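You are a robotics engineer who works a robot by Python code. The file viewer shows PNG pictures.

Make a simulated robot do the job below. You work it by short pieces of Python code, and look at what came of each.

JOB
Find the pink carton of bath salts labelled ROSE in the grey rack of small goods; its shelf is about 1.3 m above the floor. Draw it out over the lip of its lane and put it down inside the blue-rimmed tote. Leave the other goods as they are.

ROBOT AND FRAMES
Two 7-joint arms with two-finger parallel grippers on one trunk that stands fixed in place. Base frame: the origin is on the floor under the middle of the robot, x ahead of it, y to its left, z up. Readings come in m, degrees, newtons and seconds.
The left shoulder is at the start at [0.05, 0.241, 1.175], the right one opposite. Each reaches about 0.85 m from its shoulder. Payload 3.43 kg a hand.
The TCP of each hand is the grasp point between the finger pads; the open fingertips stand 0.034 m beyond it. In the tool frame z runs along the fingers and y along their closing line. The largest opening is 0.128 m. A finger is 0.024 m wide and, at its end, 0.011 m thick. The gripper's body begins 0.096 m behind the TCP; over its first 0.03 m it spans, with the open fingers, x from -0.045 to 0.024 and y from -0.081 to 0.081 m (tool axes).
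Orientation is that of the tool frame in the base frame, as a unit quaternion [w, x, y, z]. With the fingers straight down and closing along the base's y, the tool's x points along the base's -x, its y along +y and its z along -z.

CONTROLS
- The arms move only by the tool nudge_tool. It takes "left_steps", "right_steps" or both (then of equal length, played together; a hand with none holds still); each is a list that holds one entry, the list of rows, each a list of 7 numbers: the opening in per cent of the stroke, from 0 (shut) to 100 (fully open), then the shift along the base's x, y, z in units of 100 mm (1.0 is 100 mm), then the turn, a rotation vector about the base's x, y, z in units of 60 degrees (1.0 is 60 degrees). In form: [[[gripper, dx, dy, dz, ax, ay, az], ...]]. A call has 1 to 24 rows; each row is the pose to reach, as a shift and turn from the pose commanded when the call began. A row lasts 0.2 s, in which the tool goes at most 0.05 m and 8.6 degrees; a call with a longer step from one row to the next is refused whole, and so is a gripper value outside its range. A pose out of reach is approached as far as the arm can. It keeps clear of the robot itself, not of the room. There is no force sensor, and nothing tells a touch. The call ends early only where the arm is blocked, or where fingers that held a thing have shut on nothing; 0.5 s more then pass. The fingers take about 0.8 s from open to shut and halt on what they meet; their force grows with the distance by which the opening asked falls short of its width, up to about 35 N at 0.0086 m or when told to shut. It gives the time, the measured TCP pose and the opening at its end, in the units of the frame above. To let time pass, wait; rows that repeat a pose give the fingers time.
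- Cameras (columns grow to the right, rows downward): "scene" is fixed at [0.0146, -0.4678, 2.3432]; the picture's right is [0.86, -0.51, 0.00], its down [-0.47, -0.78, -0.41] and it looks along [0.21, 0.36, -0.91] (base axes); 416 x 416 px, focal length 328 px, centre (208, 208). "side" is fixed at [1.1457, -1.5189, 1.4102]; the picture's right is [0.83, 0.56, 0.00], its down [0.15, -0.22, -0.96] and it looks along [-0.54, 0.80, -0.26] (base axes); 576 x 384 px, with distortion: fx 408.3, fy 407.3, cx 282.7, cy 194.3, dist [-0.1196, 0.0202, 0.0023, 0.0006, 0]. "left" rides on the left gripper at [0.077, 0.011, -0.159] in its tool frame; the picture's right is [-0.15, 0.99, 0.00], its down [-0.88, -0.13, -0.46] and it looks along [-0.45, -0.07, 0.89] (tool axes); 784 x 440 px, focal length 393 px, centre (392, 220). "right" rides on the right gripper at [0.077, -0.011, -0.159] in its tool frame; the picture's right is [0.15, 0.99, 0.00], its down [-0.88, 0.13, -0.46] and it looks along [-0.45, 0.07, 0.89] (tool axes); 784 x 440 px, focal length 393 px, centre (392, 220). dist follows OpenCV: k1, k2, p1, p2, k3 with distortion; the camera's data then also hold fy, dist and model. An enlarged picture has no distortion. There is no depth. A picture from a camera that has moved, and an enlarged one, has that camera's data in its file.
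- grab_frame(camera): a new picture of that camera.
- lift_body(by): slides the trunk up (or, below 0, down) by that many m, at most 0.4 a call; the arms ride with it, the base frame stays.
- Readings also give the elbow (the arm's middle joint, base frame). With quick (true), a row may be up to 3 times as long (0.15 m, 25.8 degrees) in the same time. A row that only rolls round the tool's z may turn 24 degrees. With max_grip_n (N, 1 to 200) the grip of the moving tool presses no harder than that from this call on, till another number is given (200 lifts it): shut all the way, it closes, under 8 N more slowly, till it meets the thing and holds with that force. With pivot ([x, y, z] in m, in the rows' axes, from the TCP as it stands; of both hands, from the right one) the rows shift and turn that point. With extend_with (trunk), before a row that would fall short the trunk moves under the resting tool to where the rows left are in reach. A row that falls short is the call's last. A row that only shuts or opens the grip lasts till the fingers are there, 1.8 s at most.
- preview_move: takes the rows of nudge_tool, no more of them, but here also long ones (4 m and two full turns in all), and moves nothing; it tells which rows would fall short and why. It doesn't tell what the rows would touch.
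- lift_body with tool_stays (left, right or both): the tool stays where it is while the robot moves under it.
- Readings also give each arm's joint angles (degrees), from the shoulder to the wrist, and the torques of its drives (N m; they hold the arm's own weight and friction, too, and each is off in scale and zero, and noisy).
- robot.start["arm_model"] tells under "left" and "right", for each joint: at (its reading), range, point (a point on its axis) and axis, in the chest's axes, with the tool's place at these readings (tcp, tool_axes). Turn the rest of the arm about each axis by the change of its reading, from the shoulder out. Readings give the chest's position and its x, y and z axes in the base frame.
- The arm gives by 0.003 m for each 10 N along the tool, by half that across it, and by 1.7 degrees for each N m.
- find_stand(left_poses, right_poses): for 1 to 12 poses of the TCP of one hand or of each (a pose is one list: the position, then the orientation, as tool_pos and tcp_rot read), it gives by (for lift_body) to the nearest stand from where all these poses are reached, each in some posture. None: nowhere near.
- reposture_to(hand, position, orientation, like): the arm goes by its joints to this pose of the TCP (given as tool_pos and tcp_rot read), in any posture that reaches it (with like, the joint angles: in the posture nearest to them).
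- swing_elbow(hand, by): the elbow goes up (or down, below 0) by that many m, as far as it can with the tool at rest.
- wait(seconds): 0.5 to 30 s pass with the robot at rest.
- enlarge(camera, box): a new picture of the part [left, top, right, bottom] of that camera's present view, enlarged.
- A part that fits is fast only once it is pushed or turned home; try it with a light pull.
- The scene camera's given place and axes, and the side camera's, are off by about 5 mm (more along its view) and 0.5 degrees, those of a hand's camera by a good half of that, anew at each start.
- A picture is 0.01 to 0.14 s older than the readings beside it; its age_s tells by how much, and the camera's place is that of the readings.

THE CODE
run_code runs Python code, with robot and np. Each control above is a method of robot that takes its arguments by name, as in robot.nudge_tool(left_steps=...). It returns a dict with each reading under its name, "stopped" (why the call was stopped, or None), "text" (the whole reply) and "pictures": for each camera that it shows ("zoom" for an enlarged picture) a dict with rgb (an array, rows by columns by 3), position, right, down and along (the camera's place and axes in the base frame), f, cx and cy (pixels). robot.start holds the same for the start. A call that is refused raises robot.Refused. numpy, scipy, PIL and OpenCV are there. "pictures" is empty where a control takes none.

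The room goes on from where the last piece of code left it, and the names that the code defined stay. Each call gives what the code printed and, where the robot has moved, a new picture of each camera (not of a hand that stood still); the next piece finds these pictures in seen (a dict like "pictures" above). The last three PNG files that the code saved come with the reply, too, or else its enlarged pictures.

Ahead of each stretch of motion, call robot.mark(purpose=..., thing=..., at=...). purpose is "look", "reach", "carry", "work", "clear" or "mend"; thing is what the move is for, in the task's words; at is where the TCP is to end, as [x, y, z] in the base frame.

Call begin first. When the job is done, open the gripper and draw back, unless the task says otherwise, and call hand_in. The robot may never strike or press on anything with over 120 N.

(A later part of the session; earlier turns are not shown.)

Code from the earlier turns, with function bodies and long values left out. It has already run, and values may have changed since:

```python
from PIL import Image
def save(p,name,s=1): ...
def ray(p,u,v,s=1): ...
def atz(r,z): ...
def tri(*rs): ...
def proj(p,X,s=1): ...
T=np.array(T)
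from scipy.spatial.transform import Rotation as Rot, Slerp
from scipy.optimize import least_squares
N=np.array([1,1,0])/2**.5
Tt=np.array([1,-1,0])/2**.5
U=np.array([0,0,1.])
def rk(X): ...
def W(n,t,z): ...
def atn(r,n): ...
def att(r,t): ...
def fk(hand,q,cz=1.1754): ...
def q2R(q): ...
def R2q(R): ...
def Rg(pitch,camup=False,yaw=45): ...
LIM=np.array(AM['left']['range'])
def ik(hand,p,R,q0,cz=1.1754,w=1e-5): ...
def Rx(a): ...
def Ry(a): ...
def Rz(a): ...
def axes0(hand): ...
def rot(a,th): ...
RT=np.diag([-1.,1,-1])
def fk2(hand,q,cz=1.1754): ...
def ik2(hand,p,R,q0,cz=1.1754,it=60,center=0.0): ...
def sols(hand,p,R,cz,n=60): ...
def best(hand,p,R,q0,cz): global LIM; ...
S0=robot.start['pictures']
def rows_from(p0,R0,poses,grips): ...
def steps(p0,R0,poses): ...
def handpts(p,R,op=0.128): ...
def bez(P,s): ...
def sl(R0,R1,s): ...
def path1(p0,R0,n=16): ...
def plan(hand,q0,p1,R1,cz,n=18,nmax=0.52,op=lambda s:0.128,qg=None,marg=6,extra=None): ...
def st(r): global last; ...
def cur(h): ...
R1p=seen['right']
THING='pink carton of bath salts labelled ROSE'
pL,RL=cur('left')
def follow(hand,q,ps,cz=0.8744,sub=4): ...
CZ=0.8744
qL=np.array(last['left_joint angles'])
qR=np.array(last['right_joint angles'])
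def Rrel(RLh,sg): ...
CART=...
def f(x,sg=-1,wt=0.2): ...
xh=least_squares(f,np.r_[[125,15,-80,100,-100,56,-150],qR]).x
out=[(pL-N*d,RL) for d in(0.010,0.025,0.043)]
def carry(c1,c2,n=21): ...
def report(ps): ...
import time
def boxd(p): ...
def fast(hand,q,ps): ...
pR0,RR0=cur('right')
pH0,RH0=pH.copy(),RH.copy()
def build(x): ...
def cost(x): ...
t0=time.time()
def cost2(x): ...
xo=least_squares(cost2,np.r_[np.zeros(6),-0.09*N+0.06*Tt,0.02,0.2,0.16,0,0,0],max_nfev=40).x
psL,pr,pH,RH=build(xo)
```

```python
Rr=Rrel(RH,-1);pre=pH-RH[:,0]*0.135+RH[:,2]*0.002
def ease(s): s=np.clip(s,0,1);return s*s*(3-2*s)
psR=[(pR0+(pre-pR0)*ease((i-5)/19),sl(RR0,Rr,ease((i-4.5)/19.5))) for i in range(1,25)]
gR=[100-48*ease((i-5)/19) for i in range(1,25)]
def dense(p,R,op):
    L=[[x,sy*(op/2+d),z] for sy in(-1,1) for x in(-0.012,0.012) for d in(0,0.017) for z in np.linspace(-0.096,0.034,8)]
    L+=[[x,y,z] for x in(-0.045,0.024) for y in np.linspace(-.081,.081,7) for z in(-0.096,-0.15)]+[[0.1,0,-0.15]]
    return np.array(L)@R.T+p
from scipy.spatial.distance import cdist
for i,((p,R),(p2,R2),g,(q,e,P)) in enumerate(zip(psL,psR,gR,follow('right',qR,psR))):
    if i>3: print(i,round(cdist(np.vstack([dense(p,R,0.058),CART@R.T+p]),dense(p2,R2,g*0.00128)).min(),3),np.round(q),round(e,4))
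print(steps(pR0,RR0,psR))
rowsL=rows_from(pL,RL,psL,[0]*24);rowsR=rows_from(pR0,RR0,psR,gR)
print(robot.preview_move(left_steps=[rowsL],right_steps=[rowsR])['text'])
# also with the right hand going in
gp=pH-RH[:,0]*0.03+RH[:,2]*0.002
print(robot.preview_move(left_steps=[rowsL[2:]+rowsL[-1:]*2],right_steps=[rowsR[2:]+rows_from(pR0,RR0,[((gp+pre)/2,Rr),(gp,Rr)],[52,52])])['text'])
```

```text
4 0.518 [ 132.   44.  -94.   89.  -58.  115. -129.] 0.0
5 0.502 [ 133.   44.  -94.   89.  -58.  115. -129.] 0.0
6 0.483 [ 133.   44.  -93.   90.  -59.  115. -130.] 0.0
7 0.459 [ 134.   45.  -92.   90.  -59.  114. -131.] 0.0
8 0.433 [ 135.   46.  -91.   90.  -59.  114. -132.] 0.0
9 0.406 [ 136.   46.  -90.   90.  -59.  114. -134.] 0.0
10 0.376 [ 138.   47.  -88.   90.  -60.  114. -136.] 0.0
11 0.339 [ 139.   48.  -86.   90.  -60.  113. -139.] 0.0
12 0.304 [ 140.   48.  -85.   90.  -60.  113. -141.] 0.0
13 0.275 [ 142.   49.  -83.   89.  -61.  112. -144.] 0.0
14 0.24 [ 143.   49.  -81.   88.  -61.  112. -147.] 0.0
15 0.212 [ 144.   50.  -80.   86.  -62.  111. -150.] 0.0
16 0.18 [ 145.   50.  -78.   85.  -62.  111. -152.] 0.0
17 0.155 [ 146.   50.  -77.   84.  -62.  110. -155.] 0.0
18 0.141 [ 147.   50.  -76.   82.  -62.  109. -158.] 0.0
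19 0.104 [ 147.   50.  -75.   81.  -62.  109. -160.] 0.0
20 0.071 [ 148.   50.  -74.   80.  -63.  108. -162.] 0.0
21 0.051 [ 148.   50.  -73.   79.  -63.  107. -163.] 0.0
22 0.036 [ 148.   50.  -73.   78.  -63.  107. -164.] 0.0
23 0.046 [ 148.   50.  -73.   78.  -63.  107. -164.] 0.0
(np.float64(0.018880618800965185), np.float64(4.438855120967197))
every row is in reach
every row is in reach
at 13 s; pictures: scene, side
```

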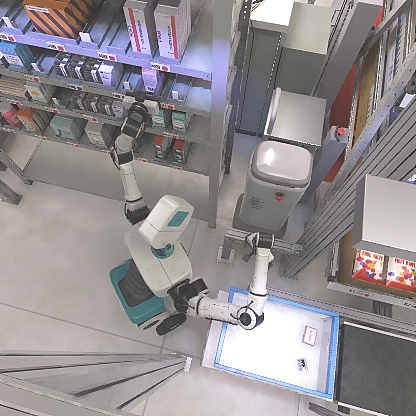

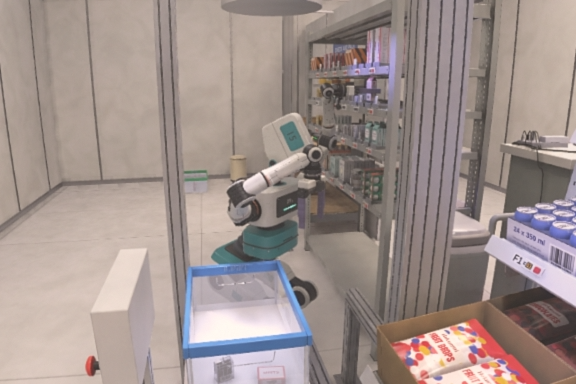

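```python
robot.mark(purpose='carry',thing=THING,at=[float(v) for v in pH])
r=robot.nudge_tool(left_steps=[rowsL],right_steps=[rowsR]);st(r)
u,v=proj(S0['side'],pH);print(u,v)
r=robot.enlarge(camera='side',box=[int(u-52),int(v-42),int(u+44),int(v+22)]);y8=r['pictures']['zoom'];save(y8,'a.png',2)
r=robot.enlarge(camera='scene',box=[80,20,220,160]);save(r['pictures']['zoom'],'b.png',2)
u,v=proj(S0['scene'],pH)
r=robot.enlarge(camera='scene',box=[int(u-35),int(v-35),int(u+35),int(v+35)]);y9=r['pictures']['zoom'];save(y9,'c.png',2)
```

```text
stopped None
clock 18.6
left_tool_pos [0.4445, -0.1916, 1.0775]
left_tcp_rot [0.704, 0.554, 0.441, -0.054]
left_opening 0.0577
left_joint angles [117.6, 14.3, -79.5, 103.8, -138.1, 39.7, -151.7]
left_joint torques [12.51, 2.34, 9.32, -6.15, -0.7, -0.57, 0.02]
left_elbow [0.3164, 0.2991, 1.0189]
right_tool_pos [0.3618, -0.2525, 1.169]
right_tcp_rot [0.379, -0.269, 0.877, 0.12]
right_opening 0.0671
right_joint angles [153.4, 50.8, -80.6, 78.4, -59.1, 104.3, -165.7]
right_joint torques [7.05, -7.86, 1.82, -3.22, -0.09, -0.56, 0.07]
right_elbow [0.1433, -0.4682, 1.0628]
chest position [0.0005, 0.0008, 0.8748]
left rack coords [0.1788 0.4498 1.0775] elbow n 0.435
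327.3762032764523 174.88394006181315
at 19 s; pictures: scene, right, left, side, a.png, b.png, c.png
```

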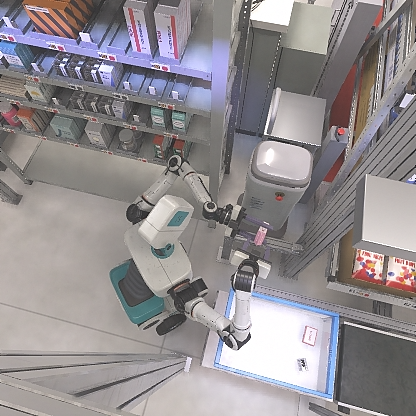

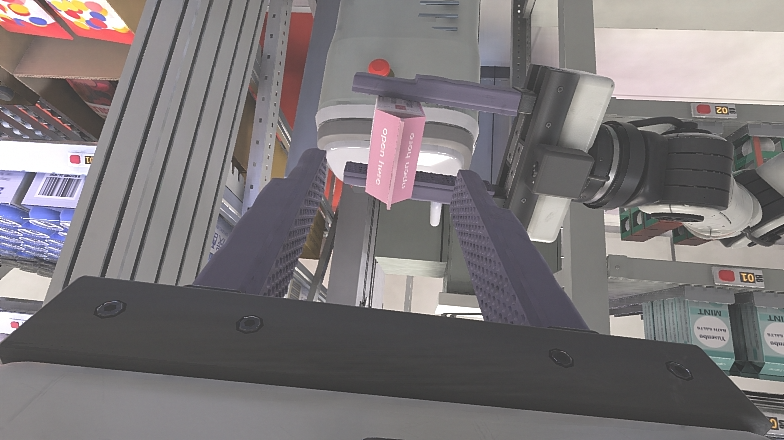

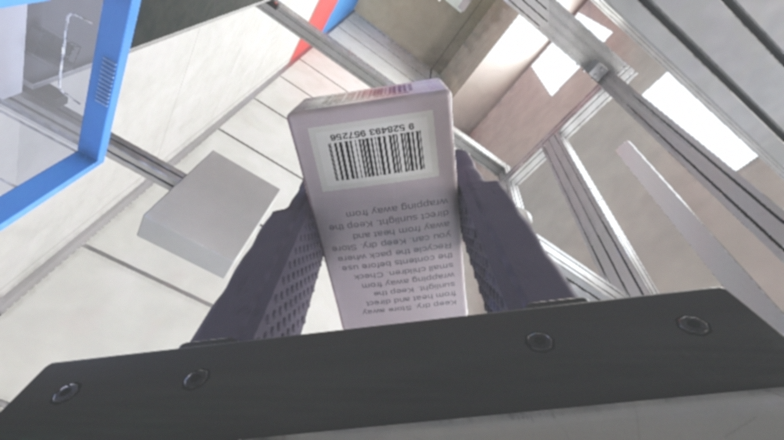

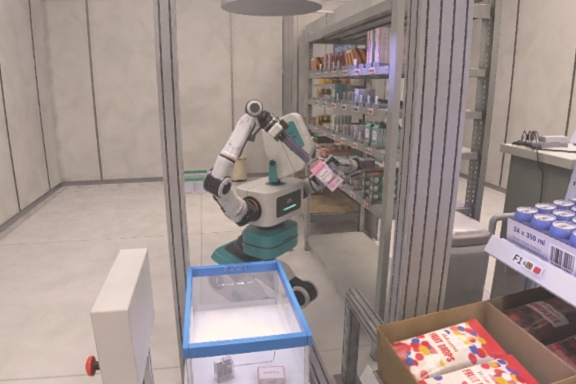

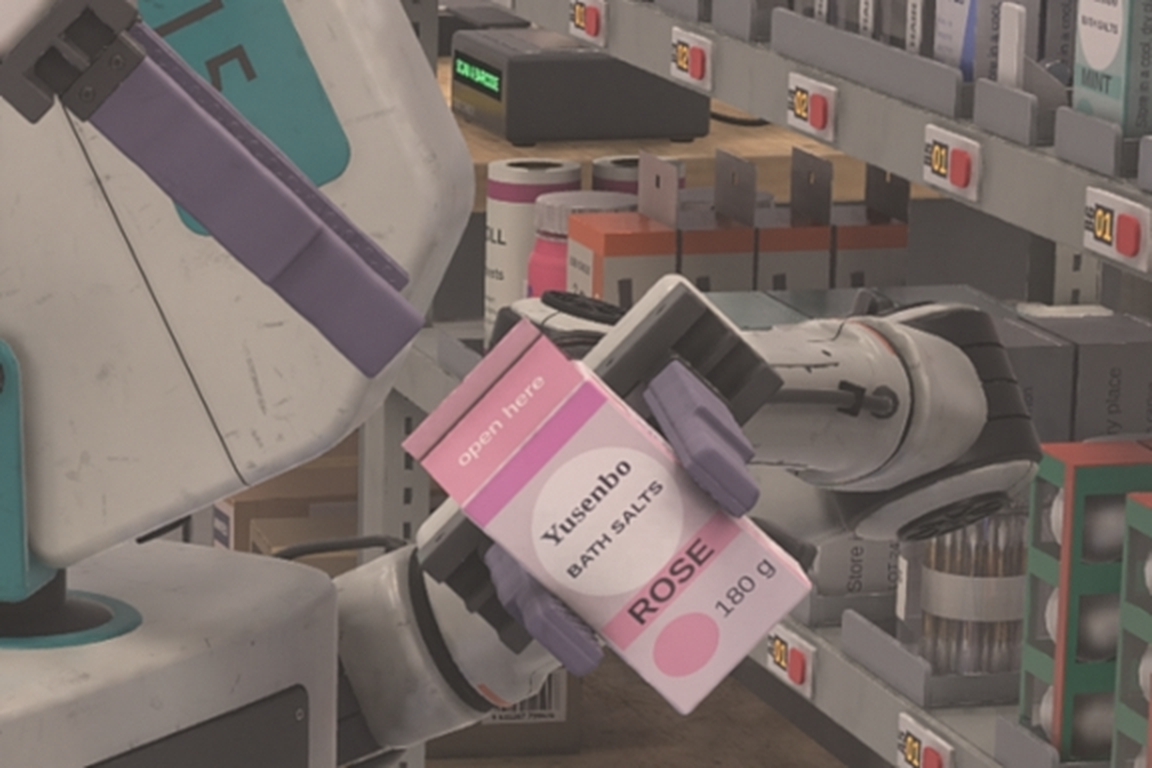

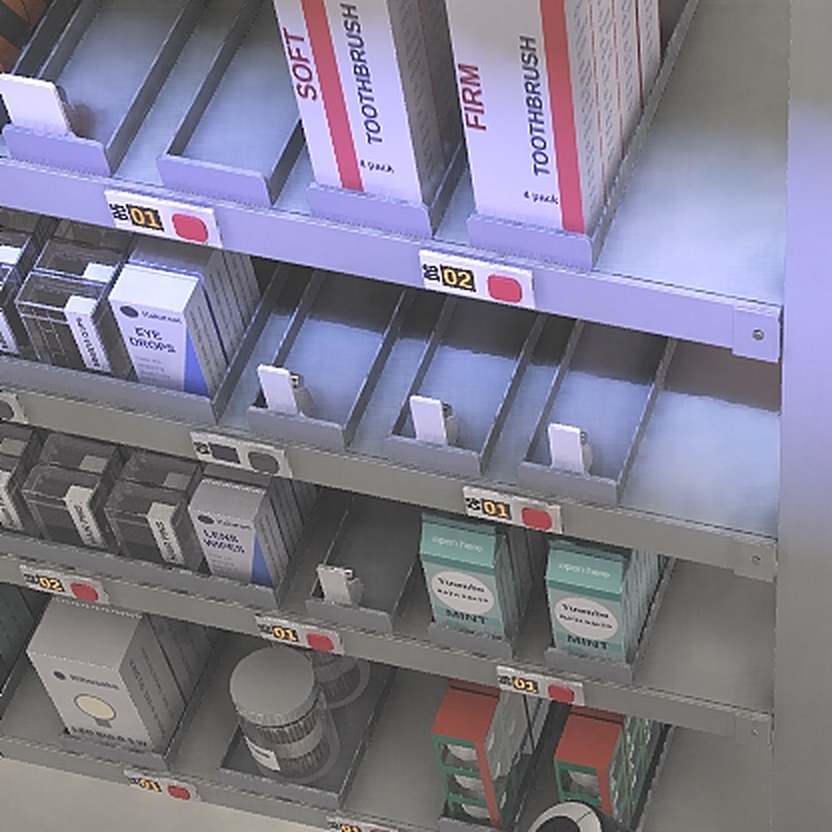

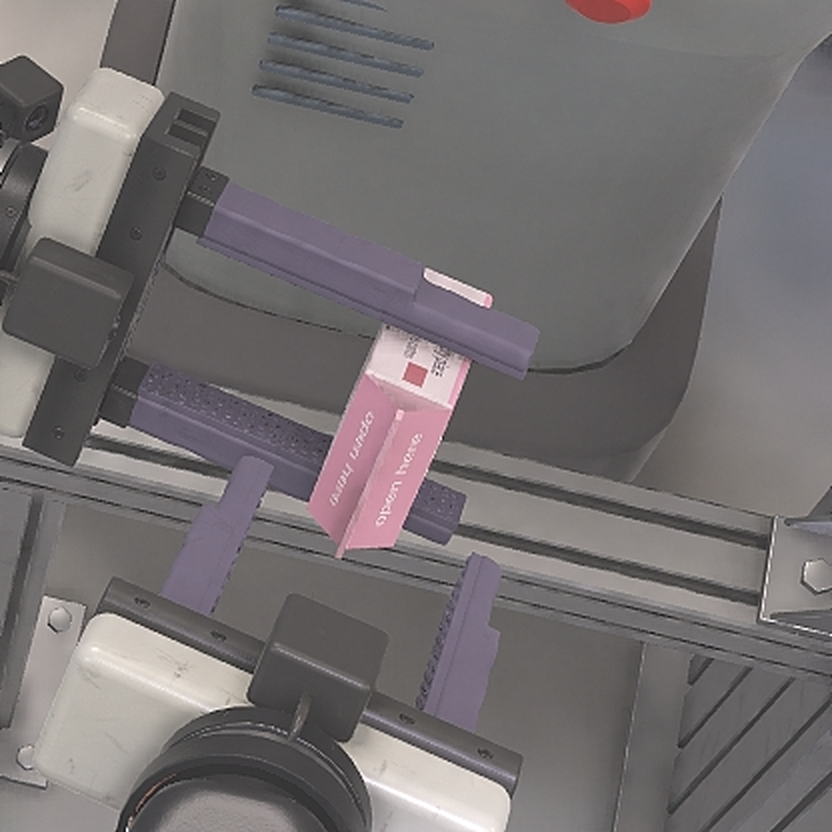

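```python
R2p=seen['right'];L3=seen['left']
pL,RL=cur('left');pR,RR=cur('right')
for x in ([-0.075,-0.029,0.002],[-0.075,0.029,0.002],[-0.05,-0.029,-0.013],[-0.05,-0.029,0.017],[-0.05,0.029,-0.013],[-0.05,0.029,0.017]):
    print(x,proj(R2p,pL+RL@x),RR.T@(pL+RL@x-pR))
print('rel',Rot.from_matrix(Rrel(RL,-1)@RR.T).as_rotvec(degrees=True))
r=robot.enlarge(camera='right',box=[270,70,530,220]);y10=r['pictures']['zoom'];save(y10,'a.png',1.5)
for x in ([-0.075,-0.029,0.002],[-0.075,0.029,0.002],[-0.05,-0.029,-0.013],[-0.05,-0.029,0.017],[-0.05,0.029,-0.013],[-0.05,0.029,0.017]): print(proj(y10,pL+RL@x,1.5))
r=robot.enlarge(camera='scene',box=[275,305,345,385]);y11=r['pictures']['zoom'];save(y11,'b.png',2.5)
r=robot.enlarge(camera='side',box=[200,324,300,384]);y12=r['pictures']['zoom'];save(y12,'c.png',2)
Image.fromarray(np.hstack([S0['right']['rgb'][0:170,70:240],R1p['rgb'][0:170,0:170]]).astype('uint8')).resize((340*5,170*5),Image.BICUBIC).save('/tmp/m.jpg',quality=95)
```

```text
[-0.075, -0.029, 0.002] [401.2701 124.2834] [0.0259 0.0014 0.0626]
[-0.075, 0.029, 0.002] [386.8247 215.5912] [-0.0321  0.0015  0.0623]
[-0.05, -0.029, -0.013] [424.0139 118.3379] [0.0258 0.0163 0.0876]
[-0.05, -0.029, 0.017] [376.2453 111.2199] [ 0.0258 -0.0137  0.0875]
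[-0.05, 0.029, -0.013] [408.6365 202.3462] [-0.0322  0.0164  0.0874]
[-0.05, 0.029, 0.017] [365.355  196.5745] [-0.0322 -0.0136  0.0873]
rel [-0.0451 -0.3124 -0.1344]
[593.5354 238.8786]
[529.9802 640.6027]
[693.6004 212.7203]
[483.4347 181.4034]
[625.9451 582.3289]
[435.5207 556.9356]
at 19 s; pictures: a.png, b.png, c.png
```

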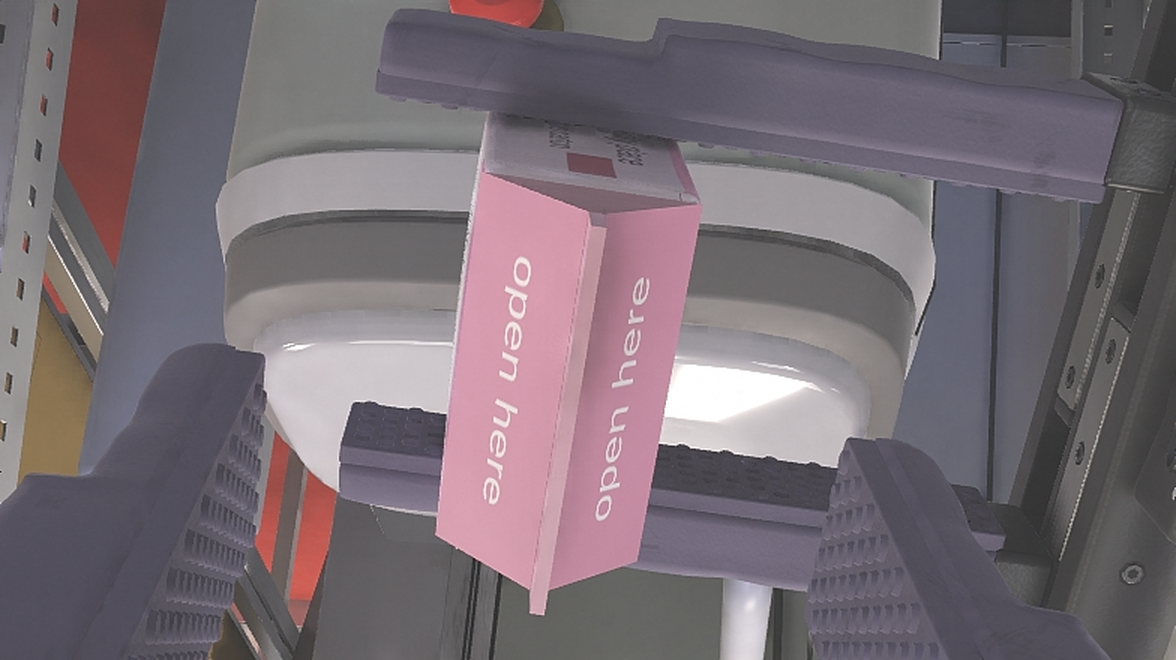

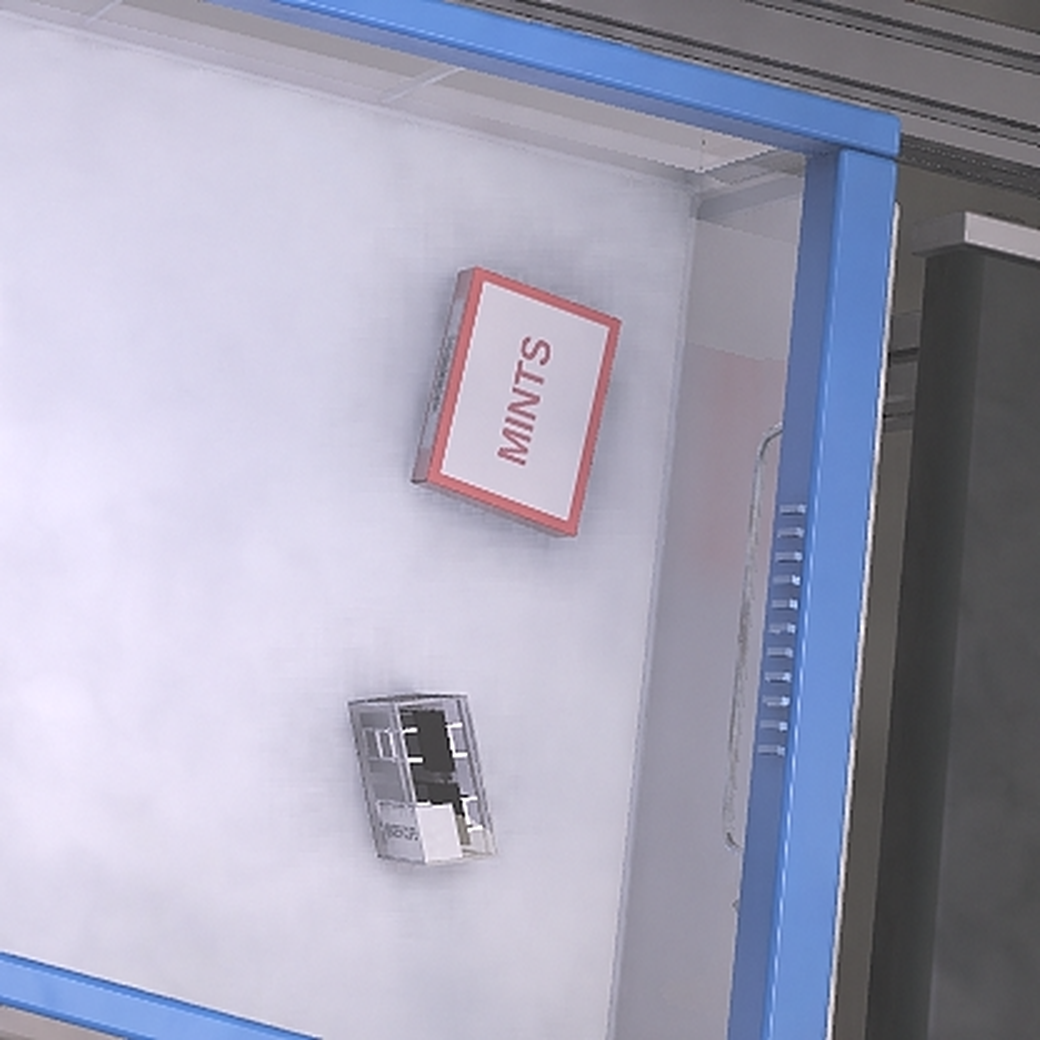

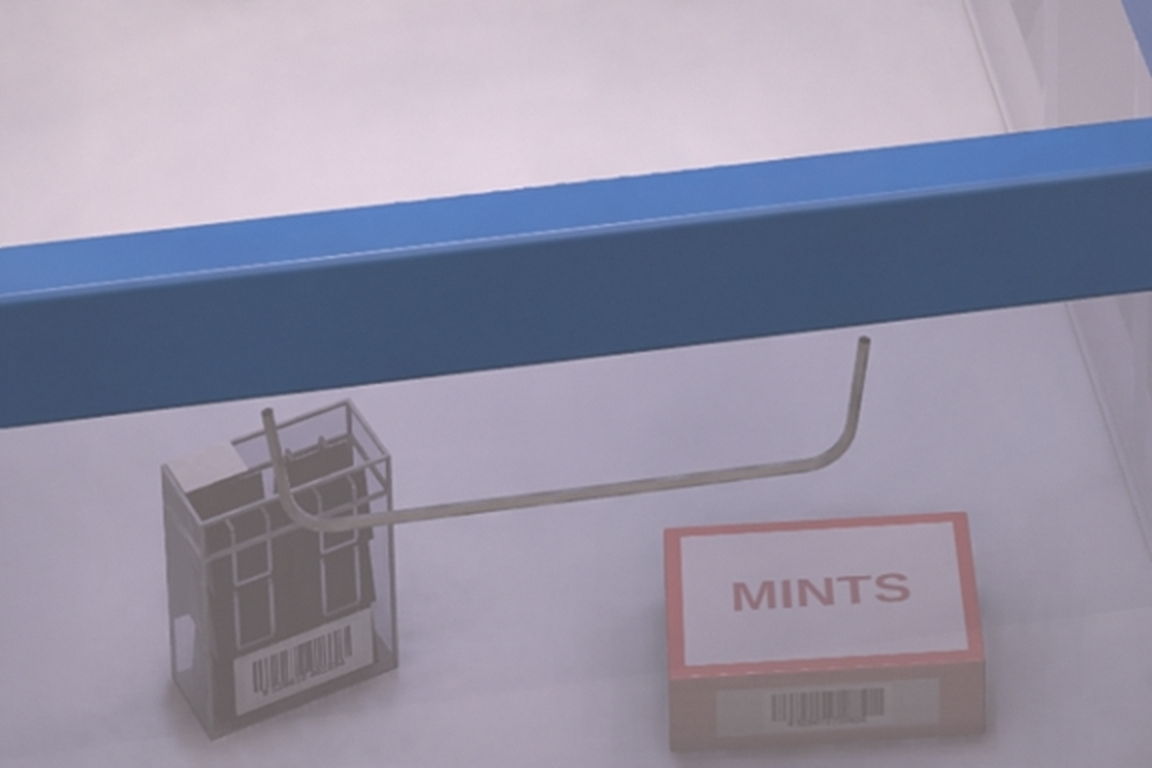

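```python
gp=pR+RR@np.array([-0.0015,0.0017,0.109])
Rr=Rrel(RL,-1)
ps=[(pR+(gp-pR)*s,sl(RR,Rr,s)) for s in(0.2,0.5,0.8,1,1)]
rows=rows_from(pR,RR,ps,[52,52,52,52,0])
pv=robot.preview_move(right_steps=[rows])['text'];print(pv)
if 'every row' in pv:
    robot.mark(purpose='reach',thing=THING,at=[float(v) for v in gp])
    r=robot.nudge_tool(right_steps=[rows],max_grip_n=20);st(r)
    u,v=proj(S0['side'],pH)
    r=robot.enlarge(camera='side',box=[int(u-52),int(v-42),int(u+44),int(v+22)]);y13=r['pictures']['zoom'];save(y13,'a.png',2)
```

```text
every row is in reach
stopped None
clock 21.9
left_tool_pos [0.4455, -0.1921, 1.0767]
left_tcp_rot [0.704, 0.553, 0.443, -0.053]
left_opening 0.0577
left_joint angles [117.6, 14.2, -79.5, 103.6, -138.1, 39.8, -151.7]
left_joint torques [13.14, 1.77, 9.68, -4.88, -0.65, -0.69, 0.08]
left_elbow [0.3188, 0.2981, 1.0196]
right_tool_pos [0.4274, -0.2041, 1.0942]
right_tcp_rot [0.384, -0.271, 0.875, 0.119]
right_opening 0.0339
right_joint angles [144.0, 53.2, -84.0, 92.8, -63.4, 88.7, -161.5]
right_joint torques [8.41, -5.1, 2.57, -4.49, -0.6, -0.53, 0.03]
right_elbow [0.1648, -0.4803, 1.0389]
chest position [0.0005, 0.0008, 0.8749]
left rack coords [0.1792 0.4509 1.0767] elbow n 0.436
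at 22 s; pictures: scene, right, side, a.png
```

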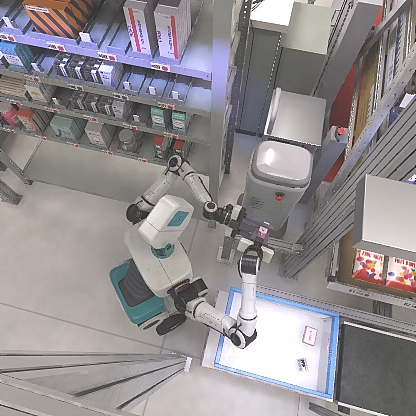

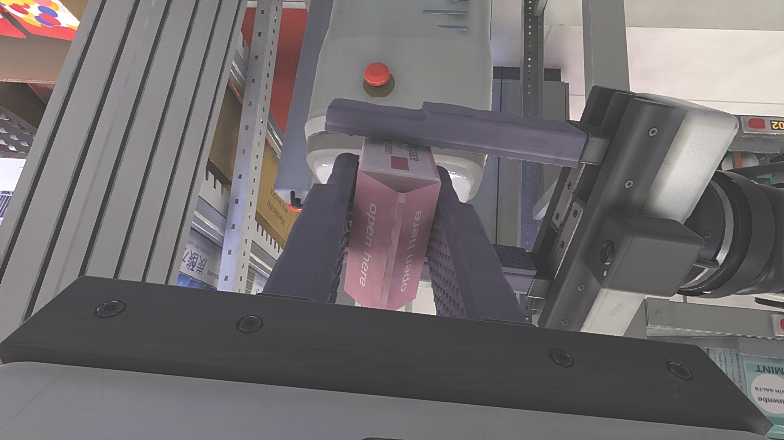

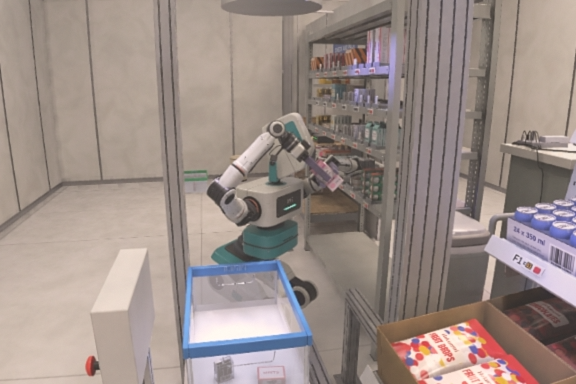

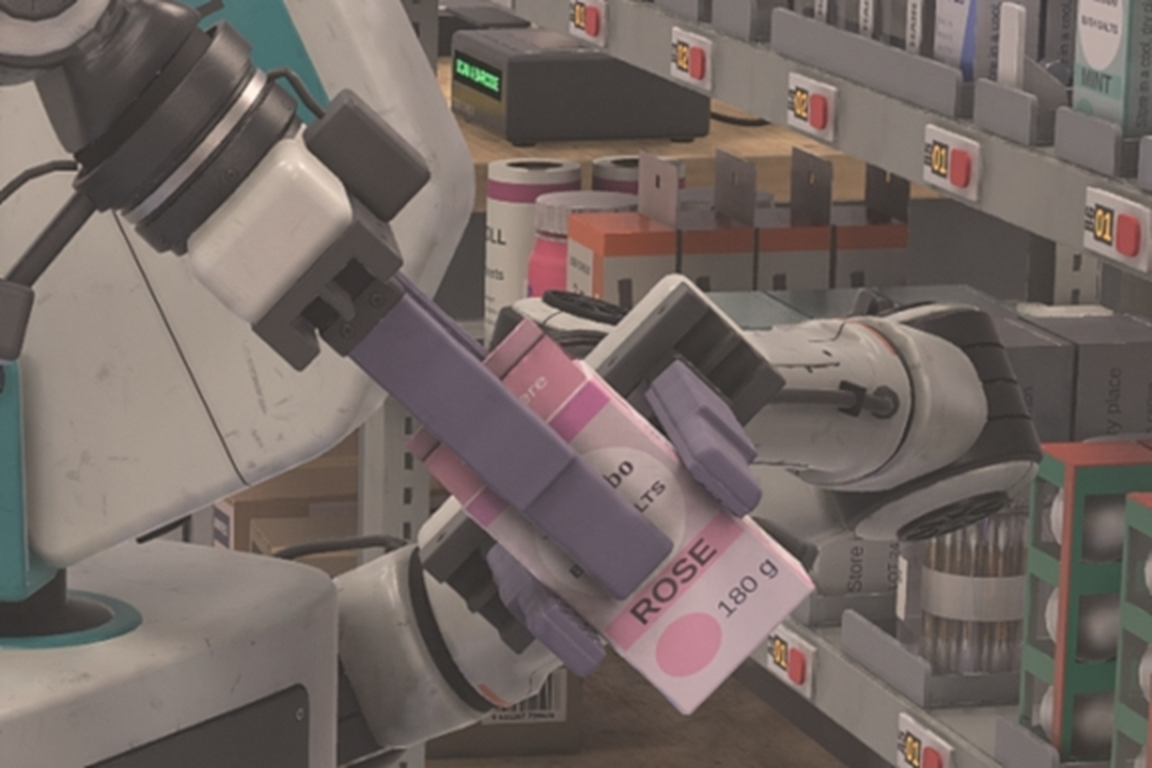

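```python
r=robot.enlarge(camera='right',box=[250,130,550,320]);y14=r['pictures']['zoom'];save(y14,'a.png',1.5)
u,v=proj(S0['scene'],pH)
r=robot.enlarge(camera='scene',box=[int(u-25),int(v-25),int(u+25),int(v+25)]);save(r['pictures']['zoom'],'b.png',2)
r=robot.grab_frame(camera='left');save(r['pictures']['left'],'c.png',1.5);print(r['text'])
pL,RL=cur('left');pR,RR=cur('right')
print('carton bottom centre in right tool',RR.T@(pL+RL@[0.052,0,0.002]-pR),'rel',Rot.from_matrix(RR.T@Rrel(RL,-1)).as_rotvec(degrees=True))
for nm,a,b,c,d in [('m1',(476,267),(966,513),(173,60),(57,83)),('m2',(621,319),(984,660),(151,76),(29,105)),('m3',(576,535),(671,679),(181,112),(80,157)),('m4',(426,480),(665,529),(200,96),(109,136))]:
    print(nm,tri(ray(y11,*a,2.5),ray(y12,*b,2)),tri(ray(S0['right'],*c),ray(R1p,*d))[0],tri(ray(y12,*b,2),ray(R1p,*d)))
x,_=tri(ray(y11,621,319,2.5),ray(y12,984,660,2));o,d=ray(y12,984,731,2);print('floor',o+d*np.linalg.norm((x-o)[:2])/np.linalg.norm(d[:2]))
x,_=tri(ray(y11,497,853,2.5),ray(y12,200,524,2));o,d=ray(y12,213,740,2);print('clip top',x,'floor',o+d*np.linalg.norm((x-o)[:2])/np.linalg.norm(d[:2]))
for sx in(-1,1): print('side pred finger tip',proj(y13,pR+RR@[sx*0.012,-0.028,0.034],2),'carton',proj(y13,pL+RL@[0.052,sx*0.029,0.017],2))
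```

```text
taken
carton bottom centre in right tool [-0.0015 -0.0022  0.0798] rel [-0.1163  0.3944  0.1663]
m1 (array([ 0.5301, -0.6044,  0.5338]), [0.003628485592909911, 0.0036284855929101575]) [ 0.4646 -0.6674  0.5641] (array([ 0.503 , -0.6469,  0.5585]), [0.04343656408363965, 0.04343656408363965])
m2 (array([ 0.5674, -0.6499,  0.5338]), [0.00406043524485448, 0.004060435244854501]) [ 0.5036 -0.7213  0.5512] (array([ 0.5382, -0.6914,  0.557 ]), [0.04386520607499081, 0.04386520607499067])
m3 (array([ 0.5021, -0.7037,  0.5341]), [0.004147104744390906, 0.004147104744390837]) [ 0.5676 -0.6663  0.5546] (array([ 0.5414, -0.6979,  0.5451]), [0.03869377694891221, 0.03869377694891224])
m4 (array([ 0.4641, -0.6577,  0.5339]), [0.003958357180293578, 0.003958357180293433]) [ 0.5325 -0.6281  0.5441] (array([ 0.5036, -0.6516,  0.5439]), [0.03879047691465118, 0.038790476914651366])
floor [ 0.5641 -0.6521  0.5097]
clip top [ 0.3961 -0.7698  0.579 ] floor [ 0.393  -0.773   0.5097]
side pred finger tip [678.2152 528.5355] carton [689.6488 706.9332]
side pred finger tip [624.124  584.0642] carton [820.5267 575.9591]
at 22 s; pictures: a.png, b.png, c.png
```

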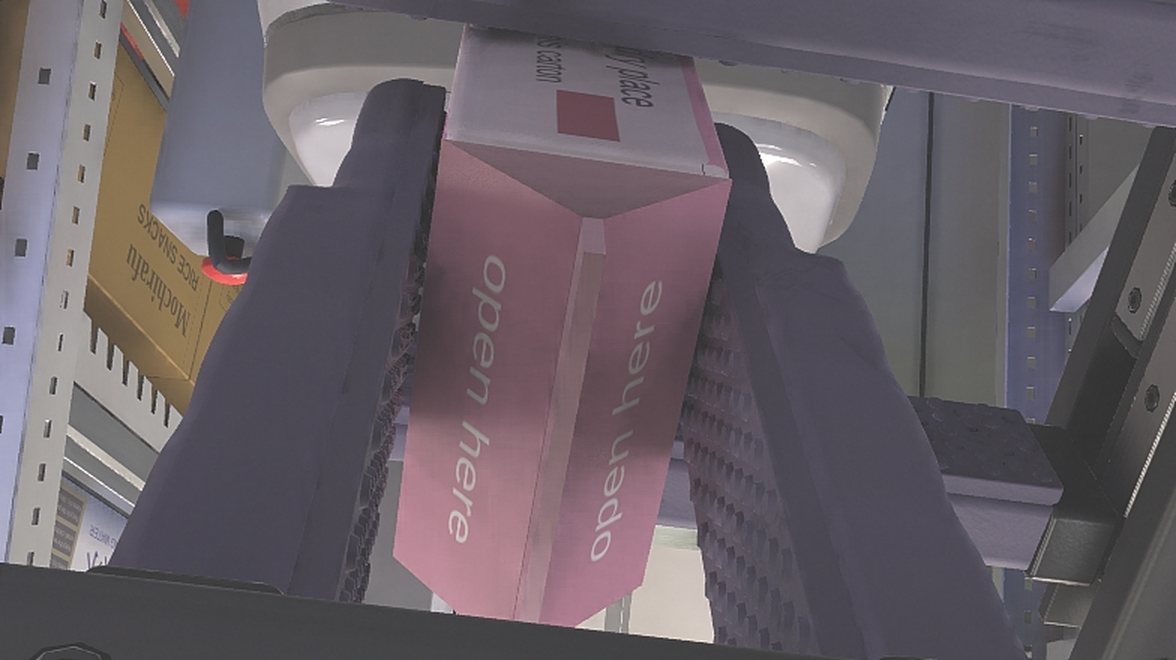

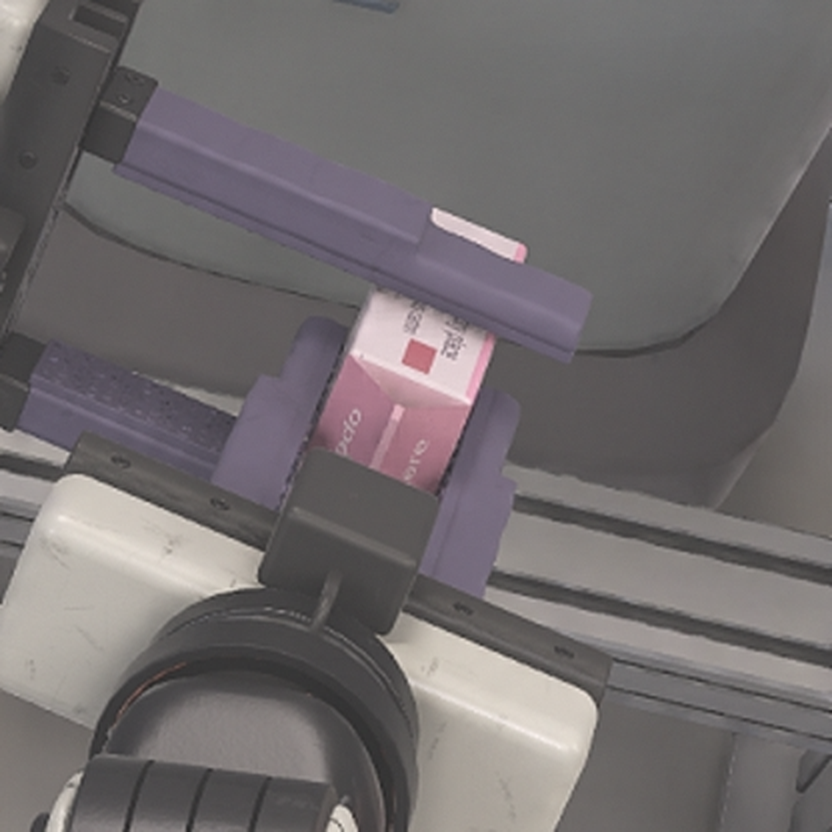

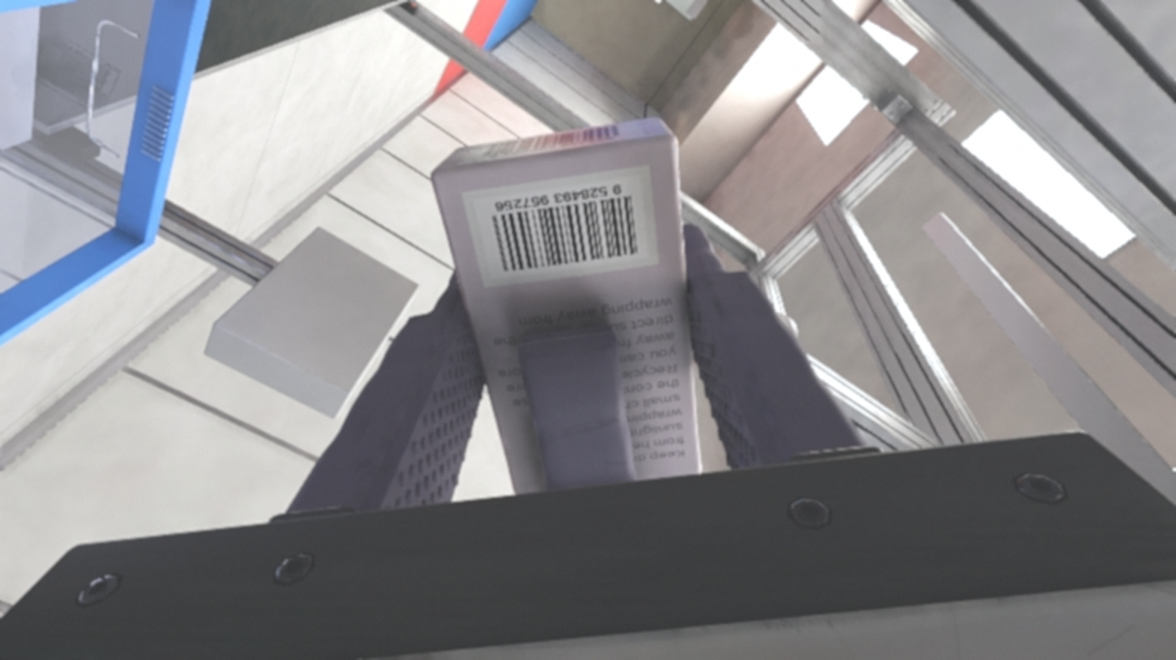

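```python
def tool_at(pic,uv,s,ax,val,p,R):
    o,d=ray(pic,*uv,s);o=R.T@(o-p);d=R.T@d;return o+d*(val-o[ax])/d[ax]
for uv in((443,140),(730,180),(393,557),(641,586)): print(tool_at(y14,uv,1.5,2,-0.0215,pR,RR))
print('finger tip inner',tool_at(y14,(444,86),1.5,2,0.034,pR,RR))
for nm,c,d,b in [('m4',(173,60),(57,83),(665,529)),('m3',(151,76),(29,105),(671,679)),('m2',(181,112),(80,157),(984,660)),('m1',(200,96),(109,136),(966,513))]:
    print(nm,tri(ray(y12,*b,2),ray(R1p,*d)))
print('tote',[rk(x) for x in T])
qR=np.array(last['right_joint angles'])
def Rdown(yaw): return Rz(np.radians(yaw))@RT
def carryR(pe,yaw,n=19):
    Re=Rdown(yaw);d=RL[:,2]
    ps=[(pR+d*0.018-RR[:,2]*0.004,RR),(pR+d*0.048-RR[:,2]*0.008,RR)]
    p0=ps[-1][0]
    ctrl=[p0,p0+d*0.19,pe+U*0.42,pe]
    uu=np.linspace(0,1,200);C=np.array([bez(ctrl,u) for u in uu]);L=np.r_[0,np.cumsum(np.linalg.norm(np.diff(C,axis=0),axis=1))]
    for s in np.arange(1,n+1)/n:
        sp=s+0.75*s*s*(1-s)
        ps.append((bez(ctrl,np.interp(sp*L[-1],L,uu)),sl(RR,Re,ease(s/0.62))))
    return ps
for (n_,t_,yaw) in [(-0.165,0.58,35),(-0.165,0.60,45),(-0.165,0.58,20)]:
    pe=W(n_,t_,0.51+0.08+0.025);ps=carryR(pe,yaw);print(pe,yaw,steps(pR,RR,ps))
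    for i,((p,R),(q,e,P)) in enumerate(zip(ps,follow('right',qR,ps))):
        CR=np.array([[x,y,z] for x in(-0.03,0,0.03) for y in(-.016,.016) for z in np.linspace(-0.045,0.08,9)])@R.T+p
        if i<5 or i%3==2: print('  ',i,np.round(q),round(e,3),rk(p),'elbow',np.round(P[3],3),'gap',round(cdist(dense(pL,RL,0.09),np.vstack([CR,dense(p,R,0.034)])).min(),3))
```

```text
[ 0.0258 -0.0172 -0.0215]
[ 0.0257  0.0141 -0.0215]
[-0.0301 -0.0176 -0.0215]
[-0.0301  0.014  -0.0215]
finger tip inner [ 0.0136 -0.0201  0.034 ]
m4 (array([ 0.471 , -0.677 ,  0.5495]), [0.002796434997895858, 0.002796434997895848])
m3 (array([ 0.5069, -0.7216,  0.5485]), [0.0033478109256340834, 0.0033478109256341875])
m2 (array([ 0.5724, -0.6693,  0.5487]), [0.0026612940357097436, 0.002661294035709685])
m1 (array([ 0.5351, -0.6232,  0.5477]), [0.00283708345641424, 0.002837083456414289])
tote [array([0.0093, 0.374 , 0.7113]), array([0.0118, 0.9007, 0.7093]), array([-0.3526,  0.9038,  0.711 ]), array([-0.3538,  0.3756,  0.7117])]
[ 0.2934 -0.5268  0.615 ] 35 (np.float64(0.044850182751183965), np.float64(5.994031525888114))
   0 [ 143.   54.  -84.   90.  -64.   90. -165.] 0.0 [0.1517 0.4637 1.0968] elbow [ 0.166 -0.479  1.036] gap 0.013
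   1 [ 142.   55.  -84.   86.  -64.   91. -170.] 0.0 [0.1433 0.4926 1.0994] elbow [ 0.167 -0.482  1.031] gap 0.013
   2 [ 118.   48.  -47.   80.  -83.  109. -172.] 0.0 [0.1324 0.5282 1.0982] elbow [ 0.234 -0.463  0.988] gap 0.033
   3 [ 113.   48.  -39.   79.  -88.  115. -172.] 0.023 [0.1111 0.561  1.0933] elbow [ 0.244 -0.462  0.975] gap 0.054
   4 [ 116.   53.  -45.   80.  -84.  115. -172.] 0.044 [0.0796 0.5855 1.0822] elbow [ 0.221 -0.481  0.973] gap 0.084
   5 [ 120.   59.  -54.   82.  -79.  115. -172.] 0.06 [0.0432 0.5995 1.0643] elbow [ 0.193 -0.499  0.971] gap 0.107
   8 [ 144.   73.  -93.   96.  -68.  115. -172.] 0.095 [-0.0576  0.6041  0.9783] elbow [ 0.114 -0.532  0.961] gap 0.166
   11 [ 169.   81. -134.  112.  -71.  115. -172.] 0.106 [-0.1226  0.5924  0.8657] elbow [ 0.075 -0.544  0.936] gap 0.201
   14 [ 170.   91. -146.  121.  -83.  115. -172.] 0.107 [-0.1536  0.5838  0.7542] elbow [ 0.066 -0.551  0.875] gap 0.259
   17 [ 162.  102. -147.  127.  -96.  115. -172.] 0.116 [-0.1636  0.5805  0.6654] elbow [ 0.05  -0.547  0.82 ] gap 0.321
   20 [ 158.  107. -147.  130. -102.  115. -172.] 0.127 [-0.165  0.58   0.615] elbow [ 0.035 -0.541  0.794] gap 0.358
[ 0.3076 -0.5409  0.615 ] 45 (np.float64(0.04504302906539201), np.float64(6.132807452658187))
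   0 [ 143.   54.  -84.   90.  -64.   90. -165.] 0.0 [0.1517 0.4637 1.0968] elbow [ 0.166 -0.479  1.036] gap 0.013
   1 [ 142.   55.  -84.   86.  -64.   91. -170.] 0.0 [0.1433 0.4926 1.0994] elbow [ 0.167 -0.482  1.031] gap 0.013
   2 [ 115.   47.  -42.   80.  -86.  111. -172.] 0.0 [0.1325 0.5284 1.0982] elbow [ 0.244 -0.457  0.983] gap 0.033
   3 [ 113.   48.  -38.   79.  -88.  115. -172.] 0.026 [0.1116 0.5617 1.0934] elbow [ 0.244 -0.462  0.973] gap 0.055
   4 [ 115.   53.  -44.   80.  -84.  115. -172.] 0.051 [0.081  0.5878 1.0828] elbow [ 0.223 -0.48   0.971] gap 0.085
   5 [ 118.   59.  -52.   83.  -79.  115. -172.] 0.073 [0.0451 0.6044 1.0654] elbow [ 0.197 -0.498  0.968] gap 0.11
   8 [ 136.   73.  -85.   98.  -69.  115. -172.] 0.124 [-0.0562  0.6165  0.98  ] elbow [ 0.123 -0.532  0.955] gap 0.175
   11 [ 154.   80. -117.  115.  -72.  115. -172.] 0.146 [-0.1221  0.6094  0.8669] elbow [ 0.089 -0.543  0.933] gap 0.214
   14 [  82.   88.  -58.  125.  -84.  115. -172.] 0.149 [-0.1535  0.603   0.7548] elbow [ 0.077 -0.55   0.881] gap 0.272
   17 [   7.   81.    6.  129.  -97.  115. -172.] 0.156 [-0.1636  0.6004  0.6657] elbow [ 0.075 -0.548  0.831] gap 0.332
   20 [ -33.  147.  -45.  104. -164.  -33. -112.] 0.035 [-0.165  0.6    0.615] elbow [ 0.199 -0.422  1.078] gap 0.369
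[ 0.2934 -0.5268  0.615 ] 20 (np.float64(0.044850182751183965), np.float64(6.24946932528316))
   0 [ 143.   54.  -84.   90.  -64.   90. -165.] 0.0 [0.1517 0.4637 1.0968] elbow [ 0.166 -0.479  1.036] gap 0.013
   1 [ 142.   55.  -84.   86.  -64.   91. -170.] 0.0 [0.1433 0.4926 1.0994] elbow [ 0.167 -0.482  1.031] gap 0.013
   2 [ 121.   50.  -52.   80.  -81.  106. -172.] 0.0 [0.1324 0.5282 1.0982] elbow [ 0.226 -0.468  0.993] gap 0.033
   3 [ 114.   48.  -39.   78.  -89.  115. -172.] 0.019 [0.1111 0.561  1.0933] elbow [ 0.243 -0.461  0.976] gap 0.054
   4 [ 117.   53.  -46.   78.  -85.  115. -172.] 0.035 [0.0796 0.5855 1.0822] elbow [ 0.22  -0.48   0.976] gap 0.084
   5 [ 122.   59.  -57.   80.  -80.  115. -172.] 0.046 [0.0432 0.5995 1.0643] elbow [ 0.192 -0.498  0.976] gap 0.108
   8 [ 150.   72. -102.   91.  -69.  115. -172.] 0.062 [-0.0576  0.6041  0.9783] elbow [ 0.109 -0.53   0.971] gap 0.159
   11 [ 170.   80. -137.  103.  -73.  115. -172.] 0.06 [-0.1226  0.5924  0.8657] elbow [ 0.076 -0.543  0.941] gap 0.189
   14 [ 170.   93. -146.  112.  -86.  115. -172.] 0.062 [-0.1536  0.5838  0.7542] elbow [ 0.065 -0.551  0.869] gap 0.249
   17 [ 158.  105. -141.  120.  -98.  115. -172.] 0.07 [-0.1636  0.5805  0.6654] elbow [ 0.038 -0.543  0.804] gap 0.312
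   20 [  -8.  111.  -13.  123.  -89.   63. -172.] 0.106 [-0.165  0.58   0.615] elbow [ 0.063 -0.55   0.899] gap 0.349
at 22 s; pictures: none, as the robot has not moved
```

```python
qL=np.array(last['left_joint angles'])
for dv in (-RL[:,2]*0.07,-RL[:,2]*0.07+RL[:,0]*0.015):
    q,e,P=follow('left',qL,[(pL+dv,RL)])[0];print('left back',np.round(q),e,'elbow n',P[3]@N,P[5])
def carryR(pe,yaw,n=18):
    Re=Rdown(yaw);d=RL[:,2]
    ctrl=[pR,pR+np.array([0.03,-0.16,-0.08]),pe+U*0.30,pe]
    uu=np.linspace(0,1,200);C=np.array([bez(ctrl,u) for u in uu]);L=np.r_[0,np.cumsum(np.linalg.norm(np.diff(C,axis=0),axis=1))]
    ps=[]
    for s in np.arange(1,n+1)/n:
        sp=0.4*s+0.6*ease(s);k=min(1,s/0.85)
        ps.append((bez(ctrl,np.interp(sp*L[-1],L,uu)),sl(RR,Re,0.5*k+0.5*ease(k))))
    return ps
CR0=np.array([[x,y,z] for x in(-0.03,0,0.03) for y in(-.016,.016) for z in np.linspace(-0.045,0.08,9)])
for (n_,t_,yaw) in [(-0.17,0.58,-45)]:
    pe=W(n_,t_,0.515+0.08+0.025);psC=carryR(pe,yaw);print(pe,yaw,steps(pR,RR,psC))
    for i,((p,R),(q,e,P)) in enumerate(zip(psC,follow('right',qR,psC))):
        CR=CR0@R.T+p;A=np.vstack([CR,dense(p,R,0.034)]);low=A[A[:,2]<0.74]
        print('  ',i,np.round(q),round(e,3),rk(p),'elbow',np.round(P[3],3),'gap',round(cdist(dense(pL-RL[:,2]*0.07,RL,0.09),A).min(),3),'' if not len(low) else np.round([(low@N).min(),(low@N).max(),(low@Tt).min(),(low@Tt).max()],2))
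rowsC=rows_from(pR,RR,psC,[0]*len(psC))
back=rows_from(pL,RL,[(pL-RL[:,2]*d,RL) for d in(0,0.02,0.05,0.07)],[72]*4)
print(robot.preview_move(left_steps=[back+back[-1:]*18],right_steps=[[[0]*7]*4+rowsC])['text'])
```

```text
left back [ 119.   25.  -77.  117. -134.   43. -150.] 3.202958813024185e-06 elbow n 0.46207419634375146 [0.2727 0.0604 1.0778]
left back [ 118.   26.  -78.  118. -136.   42. -150.] 3.3857963930027768e-06 elbow n 0.4684357101748727 [0.2817 0.0666 1.0676]
[ 0.2899 -0.5303  0.62  ] -45 (np.float64(0.04595298026415778), np.float64(7.3800760999722055))
   0 [ 144.   54.  -85.   93.  -64.   90. -160.] 0.0 [0.1485 0.4592 1.0864] elbow [ 0.164 -0.481  1.035] gap 0.027 
   1 [ 144.   56.  -86.   93.  -65.   92. -158.] 0.0 [0.1344 0.4751 1.0755] elbow [ 0.159 -0.487  1.03 ] gap 0.035 
   2 [ 145.   58.  -88.   93.  -66.   95. -156.] 0.0 [0.1153 0.4926 1.0616] elbow [ 0.153 -0.494  1.022] gap 0.055 
   3 [ 145.   61.  -89.   94.  -66.   98. -154.] 0.0 [0.0913 0.5102 1.0449] elbow [ 0.145 -0.503  1.011] gap 0.078 
   4 [ 145.   65.  -91.   95.  -68.  102. -151.] 0.0 [0.0631 0.5266 1.0252] elbow [ 0.135 -0.512  0.999] gap 0.108 
   5 [ 146.   69.  -92.   96.  -69.  105. -148.] 0.0 [0.0319 0.5409 1.0023] elbow [ 0.124 -0.522  0.983] gap 0.126 
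   6 [ 146.   73.  -94.   98.  -71.  109. -145.] 0.0 [-0.0008  0.5527  0.9761] elbow [ 0.112 -0.531  0.965] gap 0.144 
   7 [ 146.   78.  -95.  101.  -73.  112. -142.] 0.0 [-0.0336  0.562   0.9464] elbow [ 0.099 -0.54   0.944] gap 0.165 
   8 [ 147.   83.  -99.  103.  -75.  115. -140.] 0.0 [-0.0648  0.5688  0.9134] elbow [ 0.084 -0.546  0.922] gap 0.191 
   9 [ 170.   87. -127.  105.  -77.  115. -138.] 0.005 [-0.0929  0.5736  0.8773] elbow [ 0.067 -0.55   0.904] gap 0.215 
   10 [ 170.   91. -132.  106.  -82.  115. -135.] 0.02 [-0.1168  0.5766  0.8391] elbow [ 0.065 -0.551  0.884] gap 0.236 
   11 [ 170.   94. -137.  106.  -86.  115. -132.] 0.03 [-0.1358  0.5784  0.8   ] elbow [ 0.063 -0.551  0.865] gap 0.258 [-0.15 -0.11  0.55  0.62]
   12 [ 170.   97. -141.  106.  -90.  115. -130.] 0.035 [-0.1499  0.5793  0.7612] elbow [ 0.06  -0.55   0.845] gap 0.283 [-0.18 -0.11  0.55  0.62]
   13 [ 141.  104. -115.  111.  -92.  115. -130.] 0.0 [-0.1594  0.5798  0.7244] elbow [ 0.019 -0.546  0.823] gap 0.308 [-0.19 -0.12  0.55  0.61]
   14 [ 139.  106. -119.  111.  -95.  111. -128.] 0.0 [-0.1653  0.5799  0.6907] elbow [ 0.012 -0.544  0.817] gap 0.332 [-0.2  -0.13  0.55  0.61]
   15 [ 137.  108. -122.  111.  -97.  108. -129.] 0.0 [-0.1684  0.58    0.6615] elbow [ 0.004 -0.541  0.81 ] gap 0.352 [-0.2  -0.13  0.55  0.61]
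   16 [ 136.  109. -124.  112.  -99.  104. -129.] 0.0 [-0.1697  0.58    0.6376] elbow [-0.002 -0.539  0.805] gap 0.368 [-0.25 -0.09  0.55  0.62]
   17 [ 135.  110. -127.  111. -101.  101. -130.] 0.0 [-0.17  0.58  0.62] elbow [-0.006 -0.538  0.802] gap 0.38 [-0.25 -0.09  0.55  0.62]
right hand would fall short: row 14, 15, 16, 17, 18, 19, 20 (row 14: joint 1, 6 at its end (1 is at the shoulder); short by 0.011 m and 2.0 degrees; another posture of the arm reaches the last pose; with extend_with the robot looks for a place from which the rows are in reach)
at 22 s; pictures: scene, side
```

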